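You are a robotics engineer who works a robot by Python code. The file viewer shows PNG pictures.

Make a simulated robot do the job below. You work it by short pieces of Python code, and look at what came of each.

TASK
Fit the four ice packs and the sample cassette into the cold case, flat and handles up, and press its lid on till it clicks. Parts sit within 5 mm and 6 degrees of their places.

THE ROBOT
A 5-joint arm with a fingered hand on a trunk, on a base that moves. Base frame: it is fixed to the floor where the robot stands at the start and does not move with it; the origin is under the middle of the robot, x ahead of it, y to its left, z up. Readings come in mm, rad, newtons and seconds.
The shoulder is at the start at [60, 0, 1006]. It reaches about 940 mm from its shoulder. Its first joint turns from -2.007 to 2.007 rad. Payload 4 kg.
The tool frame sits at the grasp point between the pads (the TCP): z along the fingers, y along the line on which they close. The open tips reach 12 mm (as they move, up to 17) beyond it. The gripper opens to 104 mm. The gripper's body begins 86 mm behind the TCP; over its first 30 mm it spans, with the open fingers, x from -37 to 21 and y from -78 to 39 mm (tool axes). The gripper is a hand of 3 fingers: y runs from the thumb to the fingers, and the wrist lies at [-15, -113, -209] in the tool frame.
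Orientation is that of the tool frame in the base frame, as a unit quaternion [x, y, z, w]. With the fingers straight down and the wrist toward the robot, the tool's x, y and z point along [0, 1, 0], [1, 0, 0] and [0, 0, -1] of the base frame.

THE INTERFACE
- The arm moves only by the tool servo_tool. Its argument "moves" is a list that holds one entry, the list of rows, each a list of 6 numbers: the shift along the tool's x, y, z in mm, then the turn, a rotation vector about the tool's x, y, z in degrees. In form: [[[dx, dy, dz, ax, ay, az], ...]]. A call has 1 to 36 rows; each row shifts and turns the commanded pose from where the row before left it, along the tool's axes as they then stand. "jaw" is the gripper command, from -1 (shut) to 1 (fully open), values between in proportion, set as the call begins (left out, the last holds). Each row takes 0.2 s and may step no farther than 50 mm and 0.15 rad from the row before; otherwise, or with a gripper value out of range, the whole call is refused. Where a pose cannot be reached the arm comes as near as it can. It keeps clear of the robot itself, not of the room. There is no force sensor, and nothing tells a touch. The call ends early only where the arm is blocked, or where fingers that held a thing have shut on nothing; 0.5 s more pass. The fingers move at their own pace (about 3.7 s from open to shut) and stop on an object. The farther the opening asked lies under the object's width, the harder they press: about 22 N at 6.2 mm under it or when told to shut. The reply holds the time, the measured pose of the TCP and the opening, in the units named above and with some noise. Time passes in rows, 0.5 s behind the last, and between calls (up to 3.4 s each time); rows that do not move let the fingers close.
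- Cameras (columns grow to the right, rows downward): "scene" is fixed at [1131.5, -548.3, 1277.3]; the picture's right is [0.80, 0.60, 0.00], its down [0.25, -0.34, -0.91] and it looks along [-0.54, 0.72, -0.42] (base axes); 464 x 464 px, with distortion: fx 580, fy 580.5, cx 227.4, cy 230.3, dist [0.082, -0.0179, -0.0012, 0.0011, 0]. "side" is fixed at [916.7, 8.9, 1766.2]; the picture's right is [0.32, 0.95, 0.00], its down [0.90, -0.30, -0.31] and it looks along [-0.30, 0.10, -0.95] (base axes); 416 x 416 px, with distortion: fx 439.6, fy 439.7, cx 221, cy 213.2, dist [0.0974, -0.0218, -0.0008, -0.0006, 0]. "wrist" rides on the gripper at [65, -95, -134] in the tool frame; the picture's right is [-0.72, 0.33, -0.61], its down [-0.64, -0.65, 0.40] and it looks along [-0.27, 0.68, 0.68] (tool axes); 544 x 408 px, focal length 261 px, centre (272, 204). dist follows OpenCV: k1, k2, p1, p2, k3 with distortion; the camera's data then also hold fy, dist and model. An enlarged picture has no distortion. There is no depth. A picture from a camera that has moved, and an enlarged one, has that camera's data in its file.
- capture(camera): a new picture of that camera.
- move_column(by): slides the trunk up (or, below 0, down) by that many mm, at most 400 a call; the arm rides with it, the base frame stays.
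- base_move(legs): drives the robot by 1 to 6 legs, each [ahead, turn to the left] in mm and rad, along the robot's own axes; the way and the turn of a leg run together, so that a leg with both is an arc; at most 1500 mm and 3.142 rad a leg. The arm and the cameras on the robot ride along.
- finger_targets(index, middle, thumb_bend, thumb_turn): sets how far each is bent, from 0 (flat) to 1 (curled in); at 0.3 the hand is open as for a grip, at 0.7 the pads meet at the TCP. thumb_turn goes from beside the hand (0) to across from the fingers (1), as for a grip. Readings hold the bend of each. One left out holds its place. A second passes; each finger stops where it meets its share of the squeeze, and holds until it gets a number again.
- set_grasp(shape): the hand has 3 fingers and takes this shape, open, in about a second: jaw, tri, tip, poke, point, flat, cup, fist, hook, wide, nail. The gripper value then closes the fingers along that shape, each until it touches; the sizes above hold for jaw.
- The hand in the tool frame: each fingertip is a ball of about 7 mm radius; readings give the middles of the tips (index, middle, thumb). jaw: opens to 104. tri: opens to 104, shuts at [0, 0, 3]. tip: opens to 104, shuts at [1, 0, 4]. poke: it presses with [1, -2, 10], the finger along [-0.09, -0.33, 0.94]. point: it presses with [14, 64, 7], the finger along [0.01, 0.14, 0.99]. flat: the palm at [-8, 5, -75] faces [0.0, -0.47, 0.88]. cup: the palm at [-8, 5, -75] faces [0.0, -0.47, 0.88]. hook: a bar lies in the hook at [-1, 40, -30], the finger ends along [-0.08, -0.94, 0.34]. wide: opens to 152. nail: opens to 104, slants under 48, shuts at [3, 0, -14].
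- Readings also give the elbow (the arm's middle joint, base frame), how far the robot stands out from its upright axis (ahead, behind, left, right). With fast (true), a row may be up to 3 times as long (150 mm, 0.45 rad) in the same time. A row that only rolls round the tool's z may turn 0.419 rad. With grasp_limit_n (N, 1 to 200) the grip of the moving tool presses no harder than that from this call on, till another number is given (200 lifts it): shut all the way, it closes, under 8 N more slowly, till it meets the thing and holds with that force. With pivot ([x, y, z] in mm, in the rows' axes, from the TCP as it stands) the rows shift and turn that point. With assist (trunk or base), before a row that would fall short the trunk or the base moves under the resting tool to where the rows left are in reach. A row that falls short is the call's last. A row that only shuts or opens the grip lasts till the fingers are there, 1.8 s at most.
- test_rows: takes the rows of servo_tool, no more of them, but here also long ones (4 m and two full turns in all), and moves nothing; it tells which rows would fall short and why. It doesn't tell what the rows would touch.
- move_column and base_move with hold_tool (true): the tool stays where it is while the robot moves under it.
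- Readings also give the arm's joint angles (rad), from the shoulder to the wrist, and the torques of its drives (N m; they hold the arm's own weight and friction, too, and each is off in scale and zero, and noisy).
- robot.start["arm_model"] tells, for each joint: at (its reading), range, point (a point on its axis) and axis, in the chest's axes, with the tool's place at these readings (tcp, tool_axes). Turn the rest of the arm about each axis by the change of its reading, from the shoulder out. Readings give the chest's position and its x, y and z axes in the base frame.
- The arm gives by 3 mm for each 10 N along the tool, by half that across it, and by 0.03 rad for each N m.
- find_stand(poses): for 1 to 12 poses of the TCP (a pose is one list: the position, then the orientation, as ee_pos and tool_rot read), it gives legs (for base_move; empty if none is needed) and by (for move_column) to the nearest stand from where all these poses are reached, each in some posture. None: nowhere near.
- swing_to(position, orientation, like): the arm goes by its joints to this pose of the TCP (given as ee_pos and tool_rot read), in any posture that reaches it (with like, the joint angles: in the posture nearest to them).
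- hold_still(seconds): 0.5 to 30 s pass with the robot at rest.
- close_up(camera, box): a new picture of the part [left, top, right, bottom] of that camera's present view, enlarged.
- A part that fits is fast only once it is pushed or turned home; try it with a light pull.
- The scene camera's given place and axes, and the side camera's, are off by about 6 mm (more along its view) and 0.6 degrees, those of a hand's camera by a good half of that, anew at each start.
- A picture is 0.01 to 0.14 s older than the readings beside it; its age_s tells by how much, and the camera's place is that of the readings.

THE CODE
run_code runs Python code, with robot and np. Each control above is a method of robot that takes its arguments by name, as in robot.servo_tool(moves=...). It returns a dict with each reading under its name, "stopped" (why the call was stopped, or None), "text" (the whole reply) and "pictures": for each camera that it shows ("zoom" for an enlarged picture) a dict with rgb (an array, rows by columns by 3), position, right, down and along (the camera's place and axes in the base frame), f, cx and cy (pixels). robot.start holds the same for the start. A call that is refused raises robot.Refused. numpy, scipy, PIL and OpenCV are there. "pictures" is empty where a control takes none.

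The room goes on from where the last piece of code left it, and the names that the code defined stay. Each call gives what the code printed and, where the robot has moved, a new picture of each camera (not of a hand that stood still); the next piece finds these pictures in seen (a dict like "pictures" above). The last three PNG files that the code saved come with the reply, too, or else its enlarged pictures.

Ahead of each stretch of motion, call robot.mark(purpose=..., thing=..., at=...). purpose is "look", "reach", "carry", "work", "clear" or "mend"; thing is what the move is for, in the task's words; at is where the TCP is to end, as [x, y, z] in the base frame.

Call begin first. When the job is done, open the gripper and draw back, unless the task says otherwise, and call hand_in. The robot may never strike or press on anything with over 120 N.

Request:
begin()

```text
The code runs in /workdir/runs/start0.
t: 0.0
ee_pos: [367.5, 232.3, 1018.8]
tool_rot: [0.465, 0.886, 0.001, -0.003]
opening: 103.7
shape: jaw
bend: [0.3, 0.3, 0.3, 0.97]
fingertips: [[5.7, 58.2, 3.3], [-10.8, 59.3, 3.4], [-0.1, -59.6, 1.3]]
joint angles: [-0.611, -0.307, 0.0, 2.304, 0.0, 0.499, 0.009]
joint torques: [0.06, -3.56, 1.09, -7.19, 0.03, -0.47, 0.15]
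elbow: [3.5, -40.0, 1341.5]
trunk travel left (down, up): [-519.0, 471.0]
robot x, y, heading: [2.6, 0.3, 0.003]
stands out: [440.0, 286.0, 326.0, 326.0]
chest position: [-0.8, 0.1, 1006.8]
chest axes: [[1.0, 0.0, 0.0], [0.0, 1.0, -0.0001], [0.0, 0.0001, 1.0]]
at 0 s; pictures: scene, wrist, side
```

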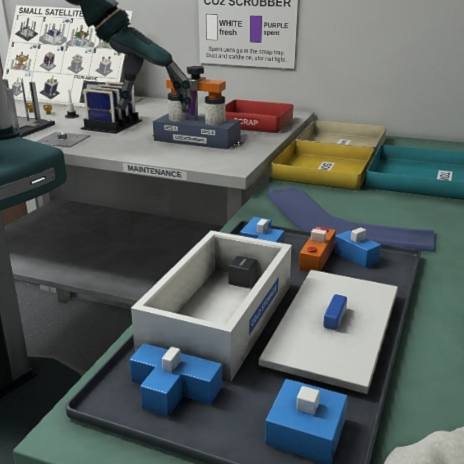

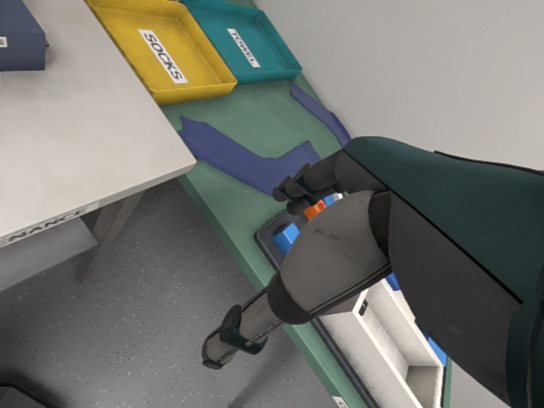

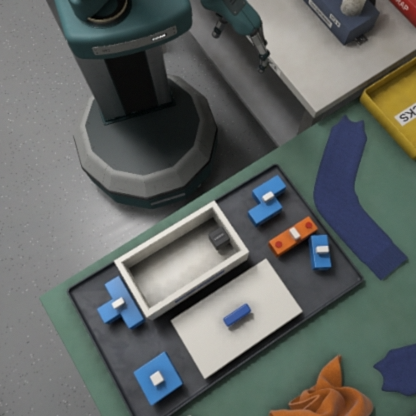

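```python
import pprint
s=robot.start
for k,v in s.items():
    if k not in('pictures','text'): print(k); pprint.pprint(v,width=150)
for c,p in s['pictures'].items():
    print(c,{k:v for k,v in p.items() if k!='rgb'})
z1=robot.close_up(camera='side',box=[60,150,370,416])
z2=robot.close_up(camera='scene',box=[100,190,420,464])
for z in (z1,z2): print({k:(v if k!='rgb' else v.shape) for k,v in z['pictures']['zoom'].items()})
```

```text
stopped
None
t
0.0
ee_pos
[367.5, 232.3, 1018.8]
tool_rot
[0.465, 0.886, 0.001, -0.003]
opening
103.7
shape
'jaw'
bend
[0.3, 0.3, 0.3, 0.97]
fingertips
[[5.7, 58.2, 3.3], [-10.8, 59.3, 3.4], [-0.1, -59.6, 1.3]]
joint angles
[-0.611, -0.307, 0.0, 2.304, 0.0, 0.499, 0.009]
joint torques
[0.06, -3.56, 1.09, -7.19, 0.03, -0.47, 0.15]
elbow
[3.5, -40.0, 1341.5]
trunk travel left (down, up)
[-519.0, 471.0]
robot x, y, heading
[2.6, 0.3, 0.003]
stands out
[440.0, 286.0, 326.0, 326.0]
chest position
[-0.8, 0.1, 1006.8]
chest axes
[[1.0, 0.0, 0.0], [0.0, 1.0, -0.0001], [0.0, 0.0001, 1.0]]
arm_model
{'at': [-0.61121, -0.3077, 0.0, 2.30418, 0.0, 0.49934, 0.00925],
 'axis': [[0.0, 0.0001, -1.0],
          [-0.5738, 0.819, 0.0001],
          [0.0, 0.0, 0.0],
          [-0.5738, 0.819, 0.0001],
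          [0.0, 0.0, 0.0],
          [-0.5738, 0.819, 0.0001],
          [0.4929, 0.3454, -0.7986]],
 'point': [[60.0, -0.1, -99.9],
           [60.0, -0.1, 0.1],
           [34.8, -17.8, 97.1],
           [5.0, -38.7, 334.8],
           [102.3, 29.5, 322.0],
           [282.1, 155.5, 222.4],
           [316.6, 179.7, 166.5]],
 'range': [[-1.95477, 1.95477], [-0.31416, 2.70526], [0.0, 0.0], [0.03491, 2.56563], [0.0, 0.0], [-2.00713, 2.00713], [-3.00197, 3.00197]],
 'slides': [False, False, False, False, False, False, False],
 'tcp': [366.3, 233.3, 13.3],
 'tool_axes': [[-0.5678, 0.8232, 0.0056], [0.8232, 0.5678, 0.0001], [-0.0031, 0.0047, -1.0]]}
scene {'position': array([1131.5, -548.3, 1277.3]), 'right': array([0.8001, 0.5999, 0.    ]), 'down': array([ 0.2546, -0.3396, -0.9054]), 'along': array([-0.5432,  0.7244, -0.4245]), 'f': 580.0, 'cx': 227.4, 'cy': 230.3, 'fy': 580.5, 'dist': array([ 0.082 , -0.0179, -0.0012,  0.0011,  0.    ]), 'model': 'radial', 'age_s': 0.025}
wrist {'position': array([ 251.8,  233.1, 1153.9]), 'right': array([ 0.6796, -0.4091,  0.609 ]), 'down': array([-0.173, -0.896, -0.409]), 'along': array([ 0.713 ,  0.1726, -0.6796]), 'f': 260.7, 'cx': 272.0, 'cy': 204.0, 'age_s': 0.017}
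side {'position': array([ 916.7,    8.9, 1766.2]), 'right': array([0.3173, 0.9483, 0.    ]), 'down': array([ 0.9004, -0.3013, -0.3139]), 'along': array([-0.2977,  0.0996, -0.9495]), 'f': 439.6, 'cx': 221.0, 'cy': 213.2, 'fy': 439.7, 'dist': array([ 0.0974, -0.0218, -0.0008, -0.0006,  0.    ]), 'model': 'radial', 'age_s': 0.032}
{'position': array([ 916.7,    8.9, 1766.2]), 'right': array([0.3173, 0.9483, 0.    ]), 'down': array([ 0.9004, -0.3013, -0.3139]), 'along': array([-0.2977,  0.0996, -0.9495]), 'f': 597.9, 'cx': 215.7, 'cy': 121.1, 'age_s': 0.032, 'rgb': (416, 416, 3)}
{'position': array([1131.5, -548.3, 1277.3]), 'right': array([0.8001, 0.5999, 0.    ]), 'down': array([ 0.2546, -0.3396, -0.9054]), 'along': array([-0.5432,  0.7244, -0.4245]), 'f': 847.2, 'cx': 185.3, 'cy': 121.1, 'age_s': 0.025, 'rgb': (464, 464, 3)}
at 0 s; pictures: 002_zoom.png, 003_zoom.png
```

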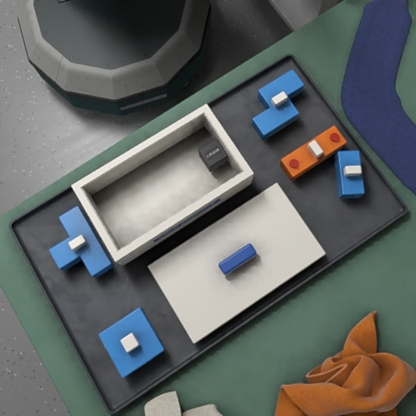

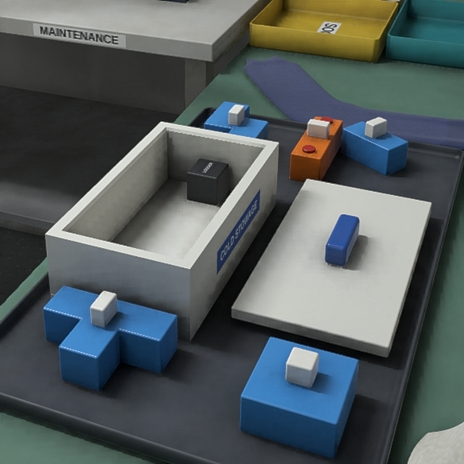

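```python
from PIL import Image
import cv2
Z={}
def zoom(name,cam,box):
    z=robot.close_up(camera=cam,box=box)['pictures']['zoom']; Z[name]=z; return z
def show(names,fn,scale=2):
    ims=[cv2.resize(Z[n]['rgb'],None,fx=scale,fy=scale,interpolation=cv2.INTER_CUBIC) for n in names]
    Image.fromarray(np.hstack(ims)).save(fn)
zoom('s_case','side',[110,190,255,335])
zoom('s_right','side',[240,170,345,275])
zoom('c_right','scene',[235,180,385,330])
show(['s_case'],'a.png');show(['s_right'],'b.png');show(['c_right'],'c.png')
```

```text
at 0 s; pictures: a.png, b.png, c.png
```

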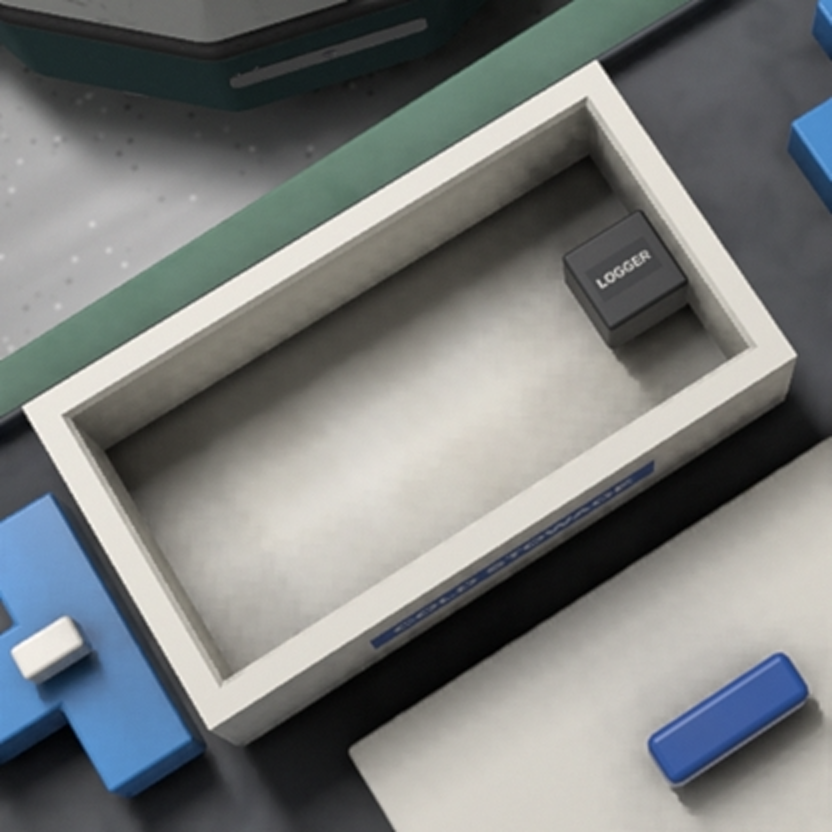

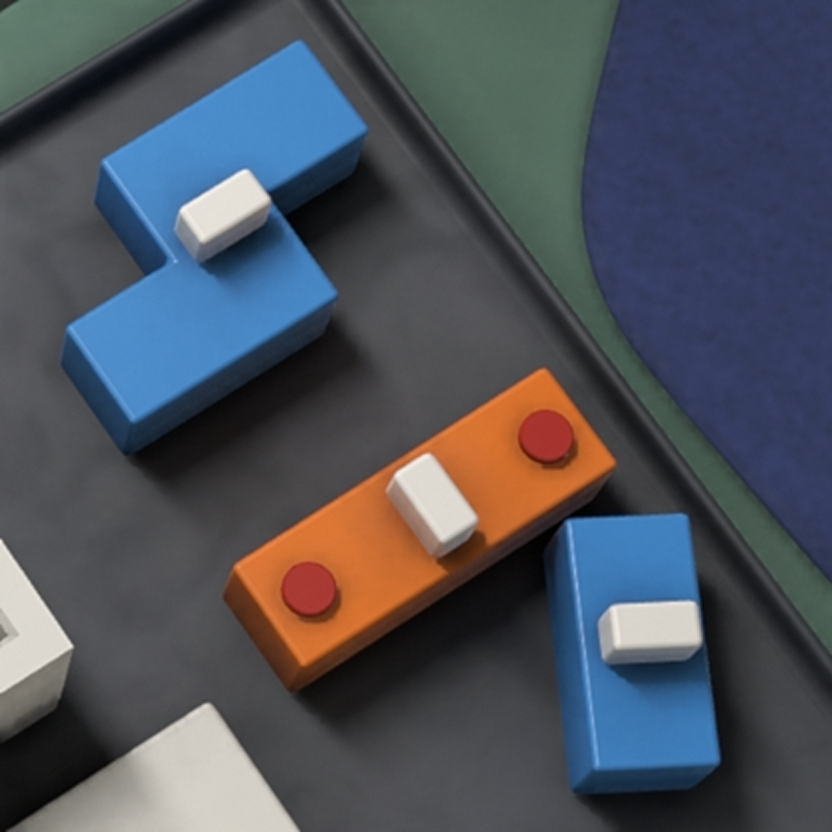

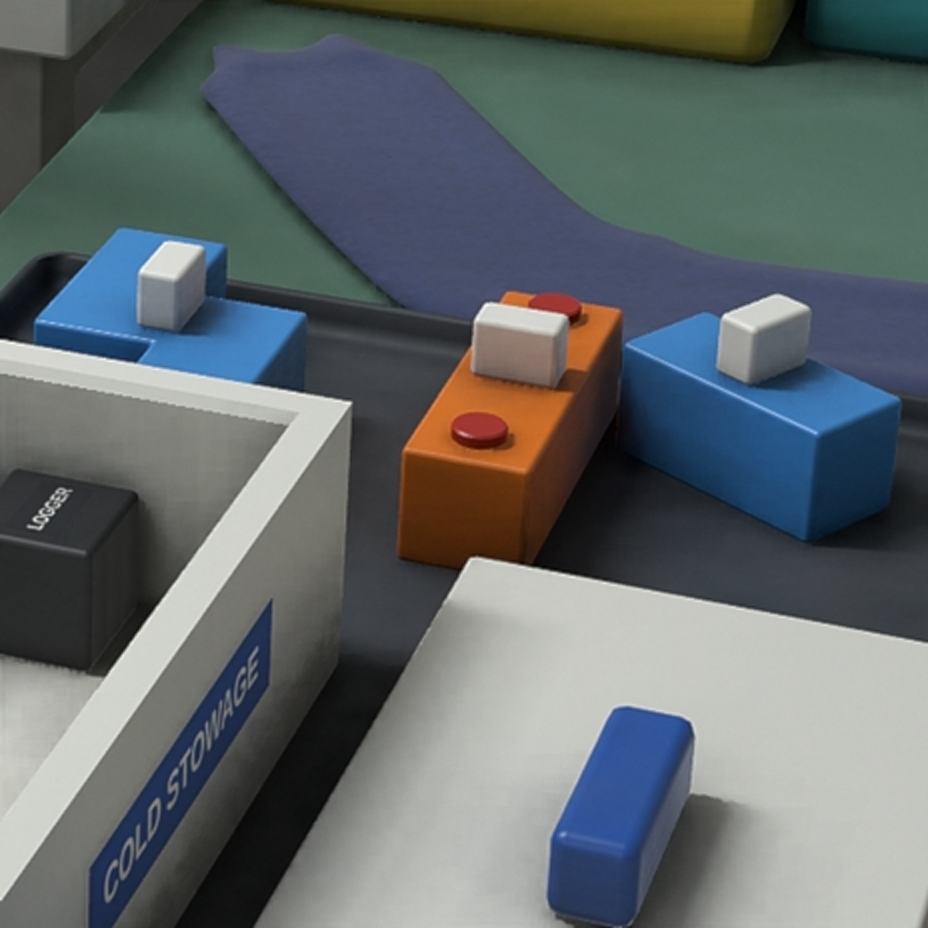

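```python
zoom('s_left','side',[75,270,215,410])
zoom('c_case','scene',[115,220,315,420])
zoom('c_lid','scene',[225,264,425,464])
show(['s_left'],'a.png');show(['c_case'],'b.png');show(['c_lid'],'c.png')
```

```text
at 0 s; pictures: a.png, b.png, c.png
```

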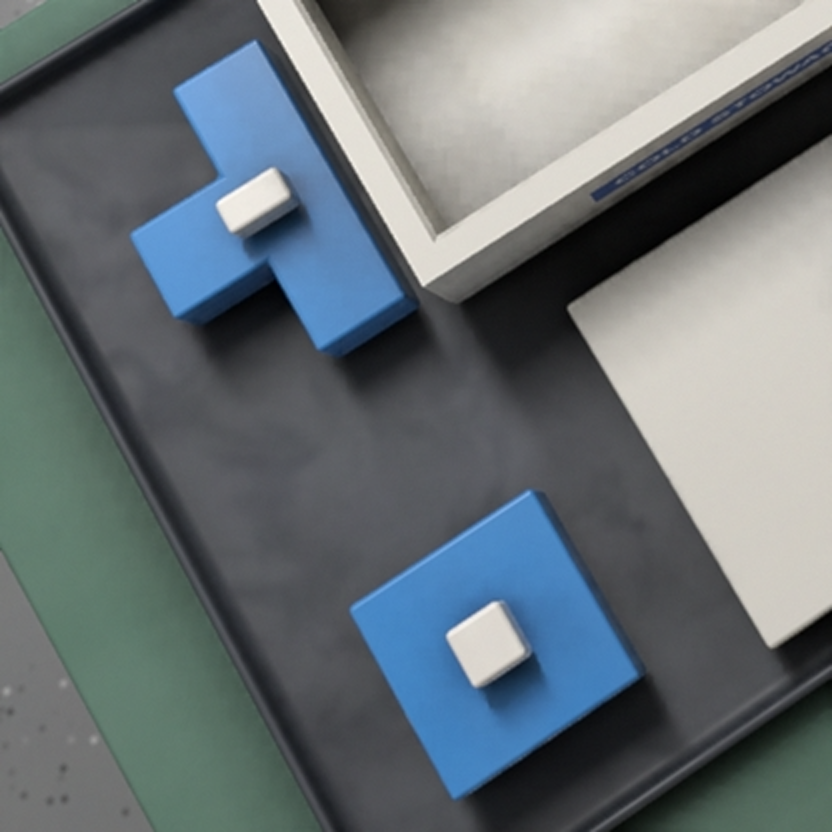

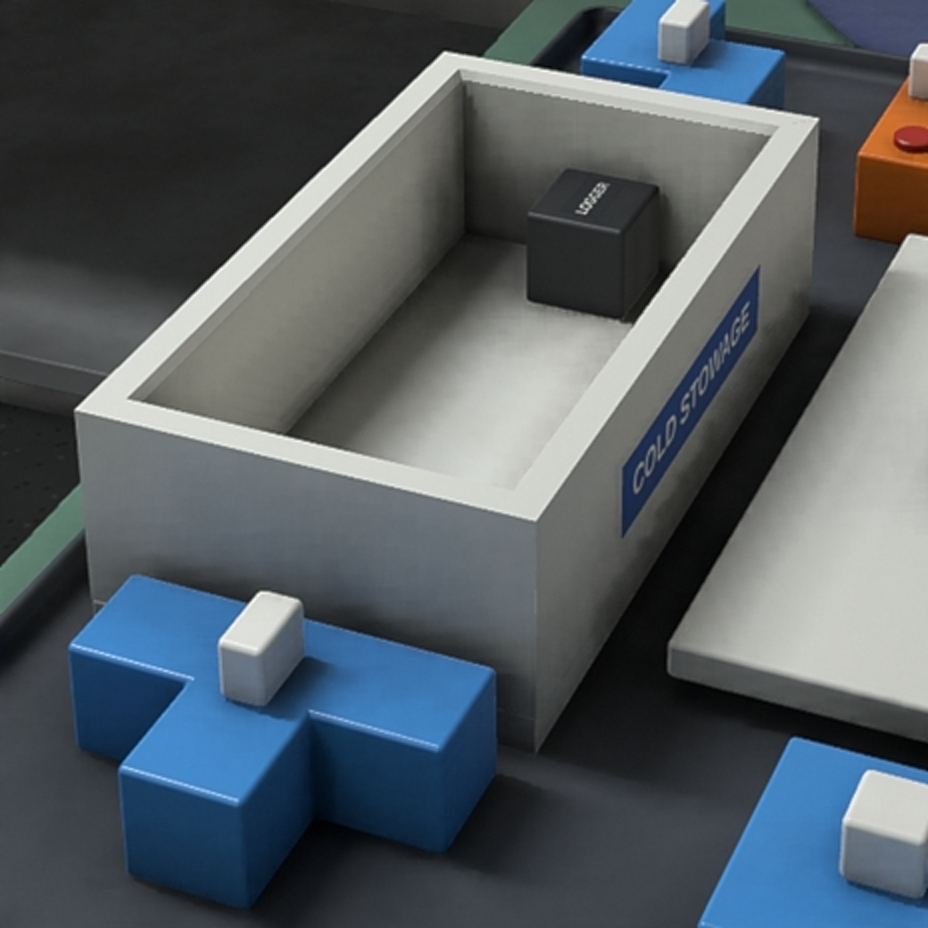

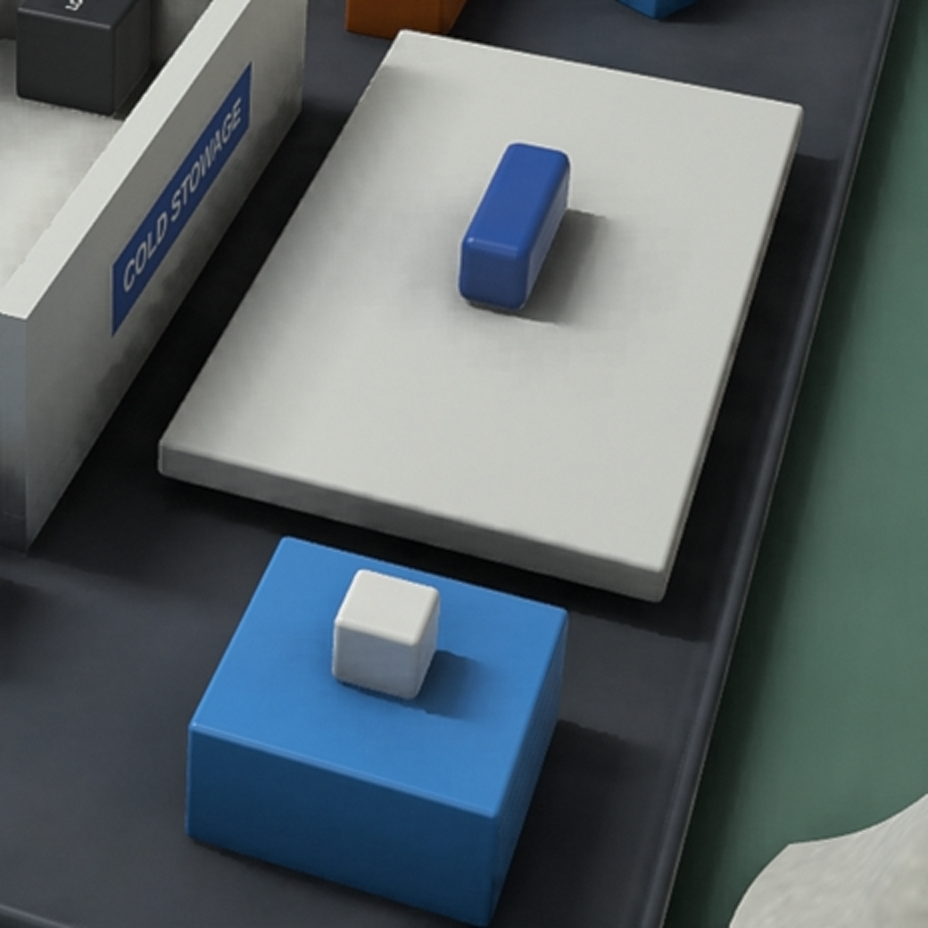

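```python
zoom('s_lid','side',[160,245,310,395])
def ray(p,u,v,scale=1):
    u=u/scale; v=v/scale
    x=(u-p['cx'])/p['f']; y=(v-p['cy'])/p.get('fy',p['f'])
    if 'dist' in p:
        r=cv2.undistortPoints(np.array([[[x,y]]],float),np.eye(3),np.array(p['dist'],float))[0,0]; x,y=r
    d=x*np.array(p['right'])+y*np.array(p['down'])+np.array(p['along'])
    return np.array(p['position'],float),d/np.linalg.norm(d)
def tri(rays):
    A=np.zeros((3,3));b=np.zeros(3)
    for o,d in rays:
        M=np.eye(3)-np.outer(d,d);A+=M;b+=M@o
    X=np.linalg.solve(A,b)
    return X,[round(float(np.linalg.norm(np.cross(X-o,d))),1) for o,d in rays]
np.set_printoptions(precision=1,suppress=True,linewidth=160)
C={
'case_a':(('s_case',23,408),('c_case',75,411)),
'case_b':(('s_case',596,60),('c_case',444,51)),
'case_c':(('s_case',797,355),('c_case',819,118)),
'case_d':(('s_case',213,731),('c_case',536,520)),
'in_a':(('s_case',62,416),('c_case',128,398)),
'in_b':(('s_case',587,97),('c_case',459,69)),
'in_c':(('s_case',755,346),('c_case',779,125)),
'in_d':(('s_case',222,684),('c_case',514,489)),
'case_d_bot':(('s_case',243,746),('c_case',537,753)),
'floor_b':(('s_case',590,155),('c_case',466,232)),
'log_a':(('s_case',563,257),('c_case',527,213)),
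'log_b':(('s_case',641,209),('c_case',567,168)),
'log_c':(('s_case',689,282),('c_case',660,184)),
'log_d':(('s_case',610,331),('c_case',624,231)),
'T1':(('s_left',174,91),('c_case',69,647)),
'T2':(('s_left',255,40),('c_case',133,574)),
'T3':(('s_left',131,237),('c_case',119,766)),
'T4':(('s_left',176,318),('c_case',241,802)),
'T5':(('s_left',318,349),('c_case',440,749)),
'O1':(('s_left',350,608),('c_lid',189,724)),
'O2':(('s_left',532,490),('c_lid',284,536)),
'O3':(('s_left',641,675),('c_lid',569,609)),
'O4':(('s_left',455,799),('c_lid',497,816)),
'I1':(('s_right',234,567),('c_right',403,450)),
'I2':(('s_right',545,367),('c_right',505,291)),
'I3':(('s_right',617,464),('c_right',623,308)),
'I4':(('s_right',304,669),('c_right',529,471)),
'D1':(('s_right',566,519),('c_right',625,343)),
'D2':(('s_right',687,514),('c_right',706,312)),
'D3':(('s_right',720,764),('c_right',901,399)),
'D4':(('s_right',594,768),('c_right',818,435)),
'S1':(('s_right',103,160),('c_right',35,320)),
'S2':(('s_right',301,40),('c_right',120,228)),
'S3':(('s_right',368,130),('c_right',227,243)),
'S4':(('s_right',338,294),('c_right',306,314)),
'lid_a':(('s_left',567,307),('c_lid',159,443)),
'lid_d':(('s_left',772,648),('c_lid',665,573)),
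'lid_b':(('s_right',209,702),('c_lid',401,30)),
}
for k,(a,b) in C.items():
    print(k,*tri([ray(Z[a[0]],a[1],a[2],2),ray(Z[b[0]],b[1],b[2],2)]))
zoom('s_hand','side',[190,0,290,100]);zoom('c_hand','scene',[95,20,215,140])
show(['s_lid'],'a.png');show(['s_hand'],'b.png');show(['c_hand'],'c.png')
```

```text
case_a [ 670.9 -134.6  887.5] [2.0, 2.0]
case_b [611.9  97.3 889.3] [2.2, 2.2]
case_c [740.  129.9 889.1] [2.2, 2.2]
case_d [ 799.  -101.4  887.7] [1.5, 1.5]
in_a [ 678.2 -122.2  888. ] [2.1, 2.1]
in_b [624.4  89.6 889. ] [2.2, 2.2]
in_c [732.6 116.9 889.6] [2.5, 2.5]
in_d [785.6 -93.9 887.5] [2.3, 2.3]
case_d_bot [ 798.5 -101.3  814.8] [2.3, 2.3]
floor_b [627.1  88.9 828. ] [2.3, 2.3]
log_a [671.7  64.3 860.7] [2.2, 2.2]
log_b [663.4  97.6 860.5] [2.3, 2.3]
log_c [695.7 105.2 861.5] [2.2, 2.2]
log_d [704.3  71.9 861.5] [2.4, 2.4]
T1 [ 701.8 -171.3  847.3] [2.1, 2.1]
T2 [ 693.8 -140.   848.2] [2.3, 2.3]
T3 [ 745.6 -197.2  848.2] [1.8, 1.8]
T4 [ 777.  -189.   847.9] [2.1, 2.1]
T5 [ 802.4 -146.   847.8] [2.4, 2.4]
O1 [ 885.1 -157.5  847.7] [1.9, 1.9]
O2 [868.5 -90.8 847.6] [1.9, 1.9]
O3 [935.1 -73.3 847.6] [2.0, 2.0]
O4 [ 951.8 -140.7  847.2] [2.1, 2.1]
I1 [725. 184. 849.] [2.2, 2.2]
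I2 [699.  285.  849.8] [2.1, 2.1]
I3 [731.5 293.  850.6] [2.4, 2.4]
I4 [757.5 191.7 849.8] [2.2, 2.2]
D1 [741.6 274.2 849.9] [2.7, 2.7]
D2 [750.6 305.9 849.9] [2.5, 2.5]
D3 [816.8 287.3 849.9] [2.3, 2.3]
D4 [807.4 255.4 849.4] [2.6, 2.6]
S1 [602.7 190.4 849.3] [2.3, 2.3]
S2 [586.3 256.1 849.9] [2.3, 2.3]
S3 [618.5 264.  850.8] [2.5, 2.5]
S4 [661.1 238.8 849.4] [2.5, 2.5]
lid_a [814.  -63.9 833.7] [2.1, 2.1]
lid_d [941.3 -31.  832.8] [2.2, 2.2]
lid_b [755.4 167.  835.1] [2.3, 2.3]
at 0 s; pictures: a.png, b.png, c.png
```

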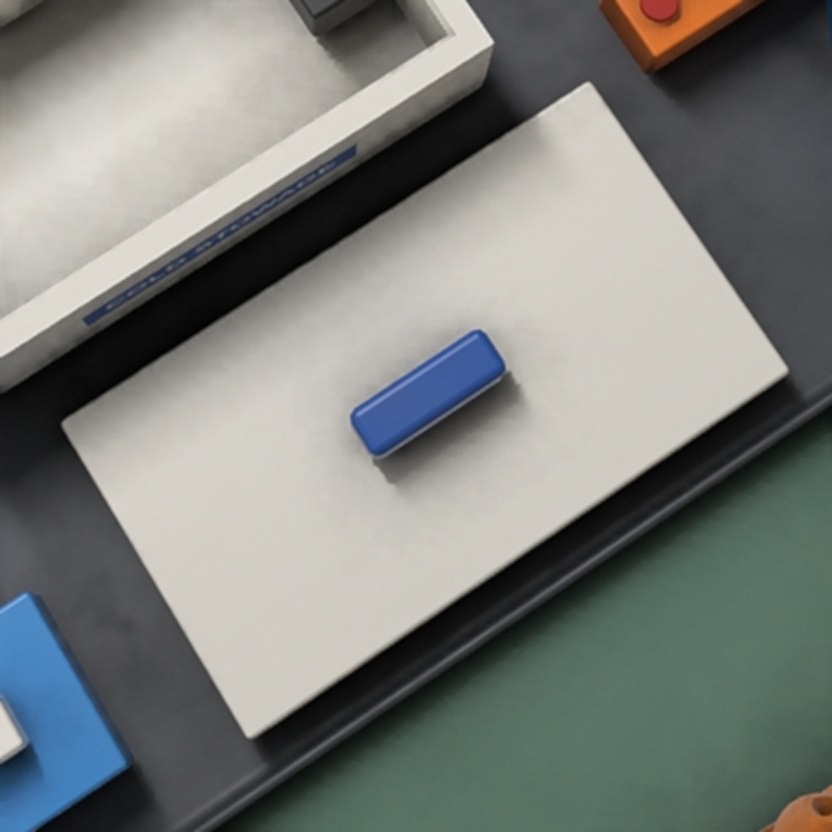

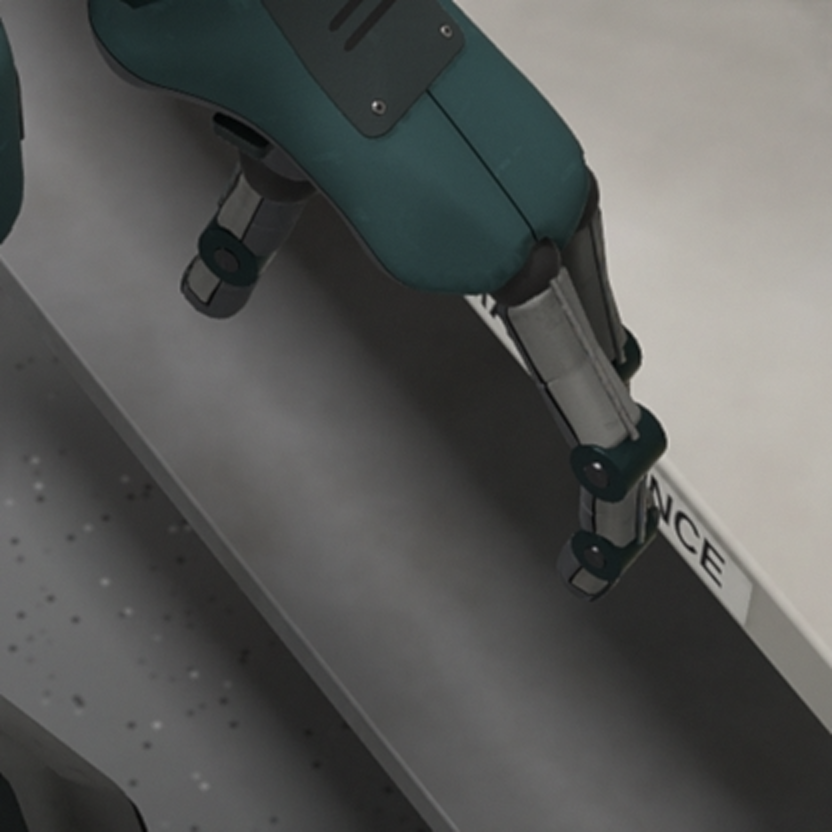

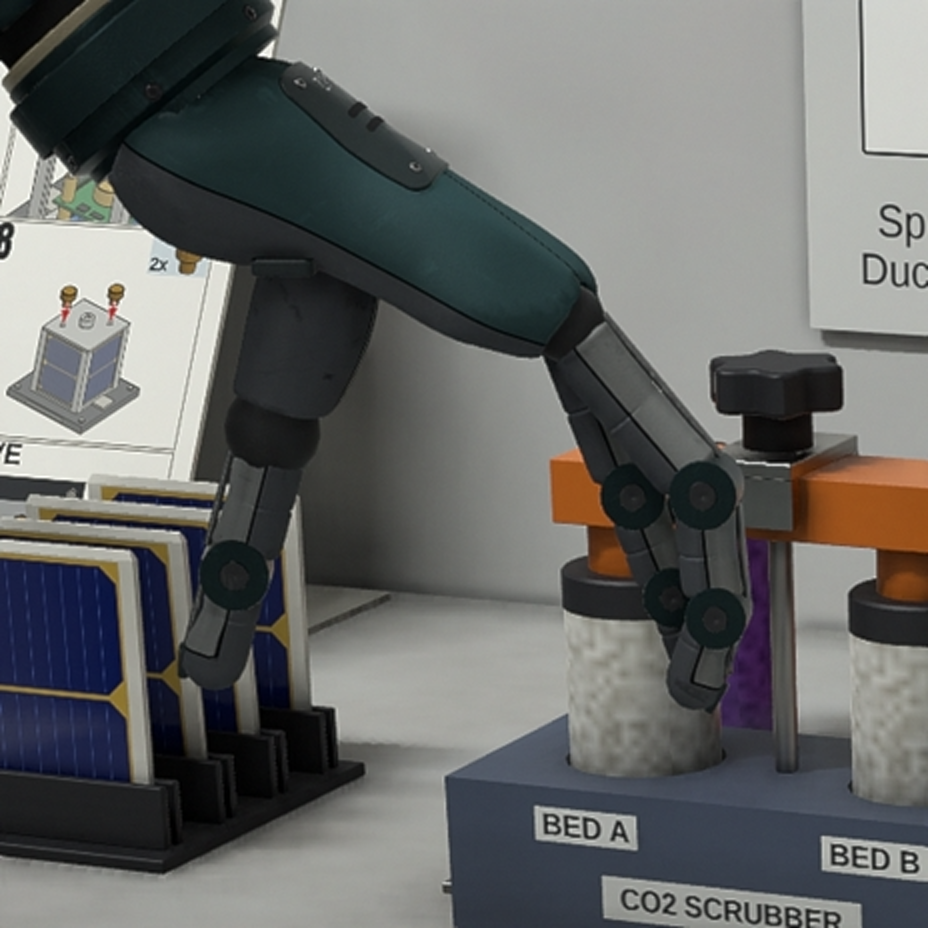

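```python
def onz(p,u,v,z,scale=1):
    o,d=ray(p,u,v,scale); return o+d*(z-o[2])/d[2]
P=s['pictures']
TH=np.radians(14.3); U=np.array([np.cos(TH),np.sin(TH),0]); V=np.array([-np.sin(TH),np.cos(TH),0]); CC=np.array([705.4,-2.2,0])
def uv(X): X=np.array(X,float); return np.array([(X-CC)@U,(X-CC)@V,X[2]])
for n,(a,b,z) in dict(corner=(40,297,810),e1=(100,415,810),e2=(215,188,810),e3=(335,115,810),m1=(315,113,810),m2=(270,57,810),m3=(415,52,810),tray1=(68,290,822),tray2=(277,164,822),tray3=(365,282,822)).items():
    X=onz(P['side'],a,b,z);print(n,X,uv(X))
print(tri([ray(P['side'],315,113),ray(P['scene'],246,178),ray(P['wrist'],196,162)]))
shapes={'T':[(0,1),(1,1),(2,1),(1,0)],'O':[(0,0),(0,1),(1,0),(1,1)],'S':[(0,1),(0,2),(1,0),(1,1)],'I':[(0,0),(0,1),(0,2)],'D':[(0,0),(1,0)]}
def rots(c):
    out={}
    for k in range(4):
        m=(min(x for x,y in c),min(y for x,y in c)); n=tuple(sorted((x-m[0],y-m[1]) for x,y in c))
        out.setdefault(n,k*90); c=[(-y,x) for x,y in c]
    return out
sols=[]
def solve(free,left,cur):
    if not left: sols.append(dict(cur));return
    f=min(free)
    for n in left:
        for c,k in rots(shapes[n]).items():
            cc={(x-c[0][0]+f[0],y-c[0][1]+f[1]) for x,y in c}
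            if cc<=free: solve(free-cc,left-{n},cur+[(n,(k,cc))])
solve({(i,j) for i in range(3) for j in range(6)}-{(1,5)},set(shapes),[])
for so in sols:
    print({n:k for n,(k,c) in so.items()})
    for i in range(3): print(''.join(next((n for n,(k,c) in so.items() if (i,j) in c),'#') for j in range(6)))
Image.fromarray(cv2.resize(P['side']['rgb'],None,fx=2.2,fy=2.2,interpolation=cv2.INTER_CUBIC)).save('a.png')
Image.fromarray(cv2.resize(P['scene']['rgb'],None,fx=2,fy=2,interpolation=cv2.INTER_CUBIC)).save('b.png')
Image.fromarray(cv2.resize(P['wrist']['rgb'],None,fx=2,fy=2,interpolation=cv2.INTER_CUBIC)).save('c.png')
```

```text
corner [ 672.7 -313.6  810. ] [-108.6 -293.6  810. ]
e1 [ 934.8 -245.5  810. ] [ 162.2 -292.4  810. ]
e2 [553.7 115.6 810. ] [-117.9  151.6  810. ]
e3 [465.7 453.7 810. ] [-119.6  501.   810. ]
m1 [444.7 410.  810. ] [-150.8  463.8  810. ]
m2 [257.9 361.6 810. ] [-343.8  463.   810. ]
m3 [366.2 709.9 810. ] [-152.8  773.8  810. ]
tray1 [ 680.2 -252.4  822. ] [ -86.2 -236.2  822. ]
tray2 [547.2 270.8 822. ] [-85.8 303.6 822. ]
tray3 [864.1 349.6 822. ] [240.7 301.7 822. ]
(array([463.8, 399.2, 851.6]), [6.1, 6.7, 4.2])
{'O': 0, 'S': 90, 'T': 90, 'I': 0, 'D': 90}
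OOSTTT
OOSST#
IIISDD
at 0 s; pictures: a.png, b.png, c.png
```

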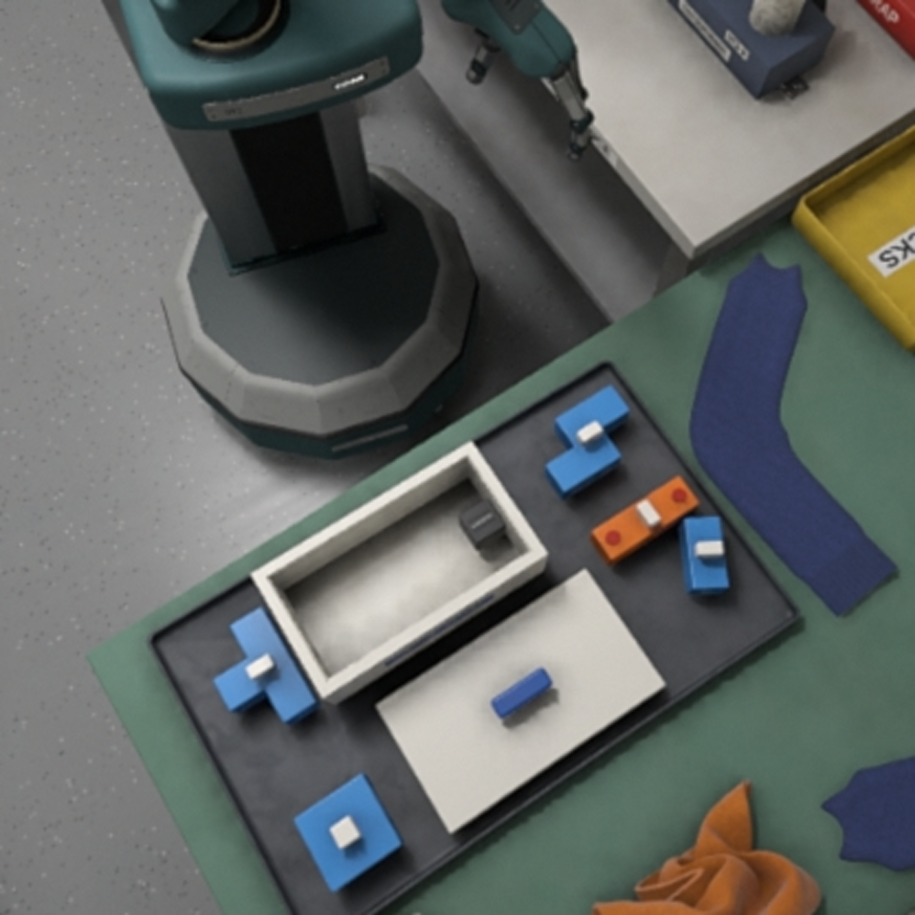

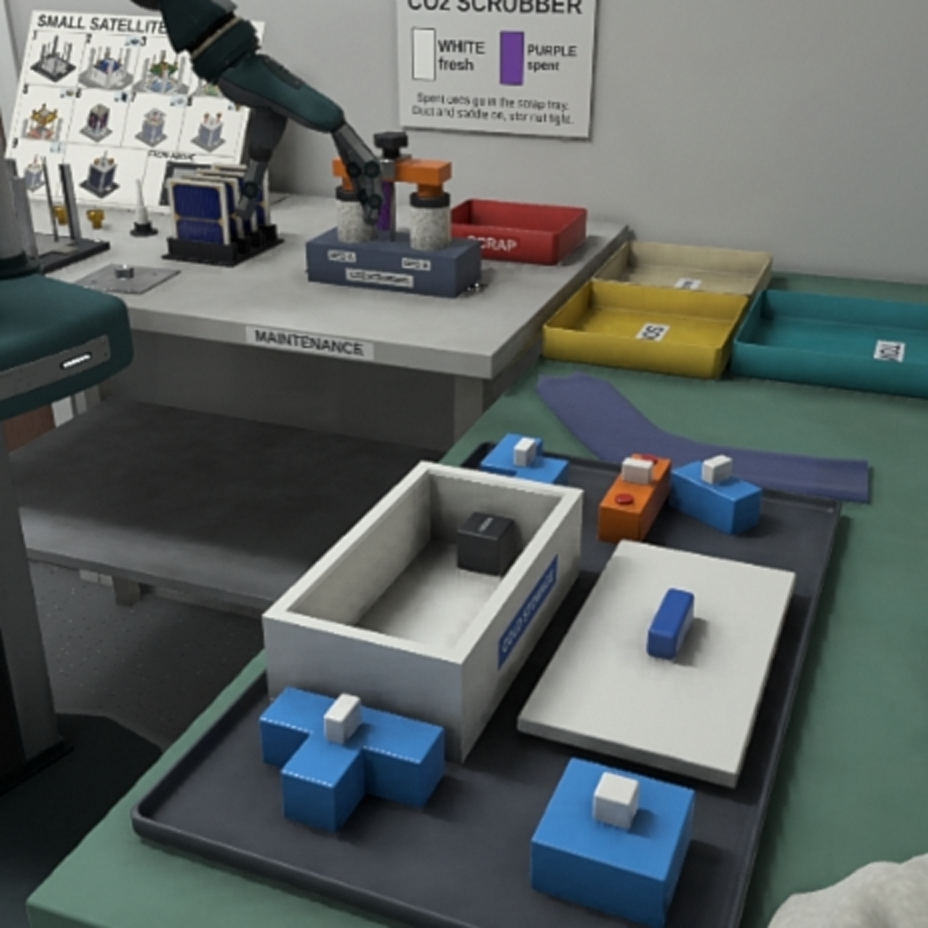

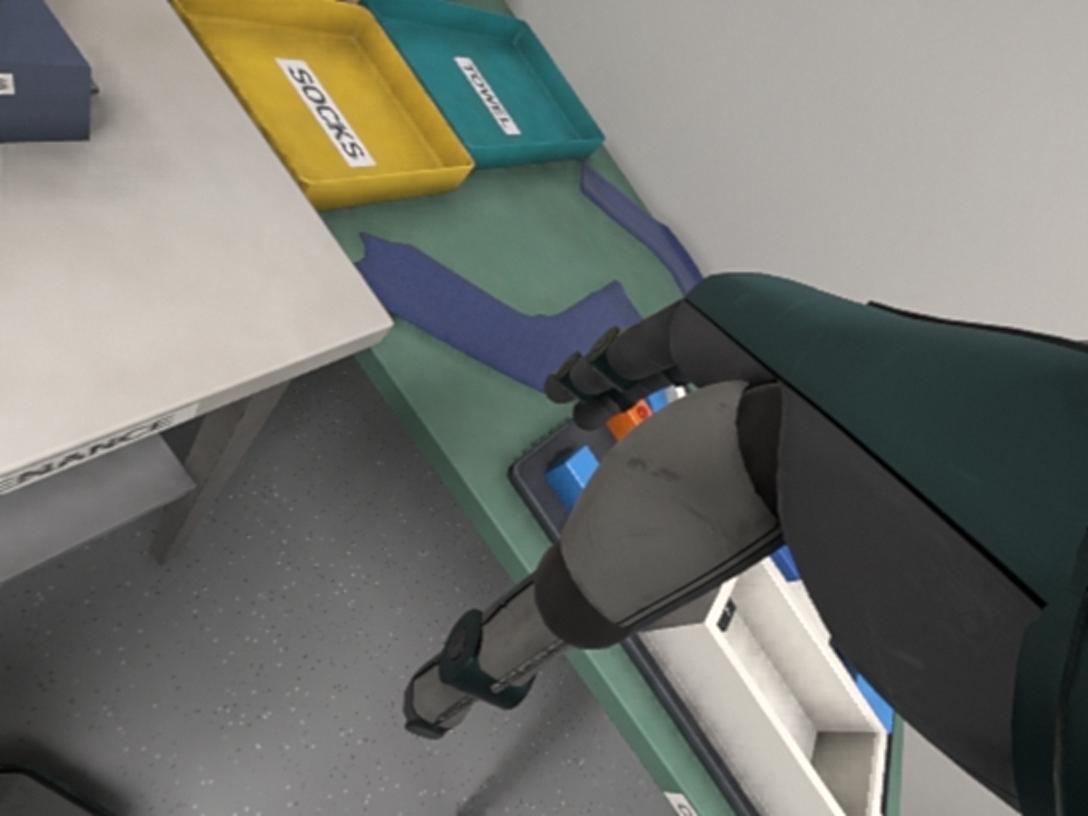

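```python
for i in range(6):
    r=robot.capture(camera='wrist')
    print({k:v for k,v in r.items() if k not in('pictures',)})
    print({k:np.round(v,4).tolist() for k,v in r['pictures']['wrist'].items() if k!='rgb'})
for a,b in [(0,0),(0,100),(0,200),(0,300),(0,415),(40,297),(100,415)]:
    print((a,b),uv(onz(P['side'],a,b,0)))
print(uv([0,0,0]),uv(P['scene']['position']),uv(P['side']['position']))
```

```text
{'stopped': None, 'text': 'taken', 'taken': ''}
{'position': [251.8, 233.1, 1153.9], 'right': [0.6796, -0.4091, 0.609], 'down': [-0.173, -0.896, -0.409], 'along': [0.713, 0.1726, -0.6796], 'f': 260.7, 'cx': 272.0, 'cy': 204.0, 'age_s': 0.017}
{'stopped': None, 'text': 'taken', 'taken': ''}
{'position': [251.8, 233.1, 1153.9], 'right': [0.6796, -0.4091, 0.609], 'down': [-0.173, -0.896, -0.409], 'along': [0.713, 0.1726, -0.6796], 'f': 260.7, 'cx': 272.0, 'cy': 204.0, 'age_s': 0.017}
{'stopped': None, 'text': 'taken', 'taken': ''}
{'position': [251.8, 233.1, 1153.9], 'right': [0.6796, -0.4091, 0.609], 'down': [-0.173, -0.896, -0.409], 'along': [0.713, 0.1726, -0.6796], 'f': 260.7, 'cx': 272.0, 'cy': 204.0, 'age_s': 0.017}
{'stopped': None, 'text': 'taken', 'taken': ''}
{'position': [251.8, 233.1, 1153.9], 'right': [0.6796, -0.4091, 0.609], 'down': [-0.173, -0.896, -0.409], 'along': [0.713, 0.1726, -0.6796], 'f': 260.7, 'cx': 272.0, 'cy': 204.0, 'age_s': 0.017}
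{'stopped': None, 'text': 'taken', 'taken': ''}
{'position': [251.8, 233.1, 1153.9], 'right': [0.6796, -0.4091, 0.609], 'down': [-0.173, -0.896, -0.409], 'along': [0.713, 0.1726, -0.6796], 'f': 260.7, 'cx': 272.0, 'cy': 204.0, 'age_s': 0.017}
{'stopped': None, 'text': 'taken', 'taken': ''}
{'position': [251.8, 233.1, 1153.9], 'right': [0.6796, -0.4091, 0.609], 'down': [-0.173, -0.896, -0.409], 'along': [0.713, 0.1726, -0.6796], 'f': 260.7, 'cx': 272.0, 'cy': 204.0, 'age_s': 0.017}
(0, 0) [-1764.5   -33.3    -0. ]
(0, 100) [-1269.2  -268.7     0. ]
(0, 200) [-831.7 -469.5    0. ]
(0, 300) [-449.2 -637.7    0. ]
(0, 415) [ -73.1 -795.3    0. ]
(40, 297) [-376.4 -507.2    0. ]
(100, 415) [ 123.8 -505.     0. ]
[-683.   176.4    0. ] [ 278.  -634.4 1277.3] [ 207.5  -41.4 1766.2]
at 0 s; pictures: none, as the robot has not moved
```

```python
from scipy.spatial.transform import Rotation as Rot
from scipy.optimize import least_squares
from scipy.ndimage import map_coordinates, gaussian_filter
def xyz(u,v,z): return CC+U*u+V*v+np.array([0,0,z])
def proj(p,X):
    X=np.atleast_2d(X)-p['position']; z=X@p['along']; x=X@p['right']/z; y=X@p['down']/z
    if 'dist' in p:
        k1,k2,p1,p2,k3=p['dist']; r2=x*x+y*y; q=1+k1*r2+k2*r2*r2
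        x,y=x*q+2*p1*x*y+p2*(r2+2*x*x), y*q+p1*(r2+2*y*y)+2*p2*x*y
    return np.c_[p['cx']+p['f']*x,p['cy']+p.get('fy',p['f'])*y]
def zat(name,cam,X,size):
    c=proj(P[cam],X)[0]; n=P[cam]['rgb'].shape[0]
    l=int(np.clip(round(c[0]-size/2),0,n-size)); t=int(np.clip(round(c[1]-size/2),0,n-size))
    z=zoom(name,cam,[l,t,l+size,t+size]); z['cam']=cam; return z
for k in Z: Z[k]['cam']='side' if k[0]=='s' else 'scene'
cen={'T':[751,-151,845],'O':[910,-115,845],'S':[623,214,845],'I':[728,238,845],'D':[779,281,845],'L':[848,68,845]}
for k,c in cen.items():
    zat('s'+k,'side',c,70); zat('c'+k,'scene',c,78 if k in 'SIDL' else 104)
def grid(names,fn,ncol=3,size=464):
    ims=[cv2.resize(Z[n]['rgb'] if isinstance(n,str) else n,(size,size),interpolation=cv2.INTER_CUBIC) for n in names]
    while len(ims)%ncol: ims.append(np.zeros_like(ims[0]))
    Image.fromarray(np.vstack([np.hstack(ims[i:i+ncol]) for i in range(0,len(ims),ncol)])).save(fn)
grid(['s'+k for k in cen],'a.png',size=416); grid(['c'+k for k in cen],'b.png')
for i,(a,b) in enumerate([(-40,-80),(40,-80),(-40,80),(40,80)]):
    zat('sC%d'%i,'side',xyz(a,b,880),72); zat('cC%d'%i,'scene',xyz(a,b,865),100)
    zat('sL%d'%i,'side',xyz(a+156,b+33,830),72); zat('cL%d'%i,'scene',xyz(a+156,b+33,830),100)
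grid(['sC0','sC3','cC2','cC1'],'c.png',2,600)
```

```text
at 0 s; pictures: a.png, b.png, c.png
```

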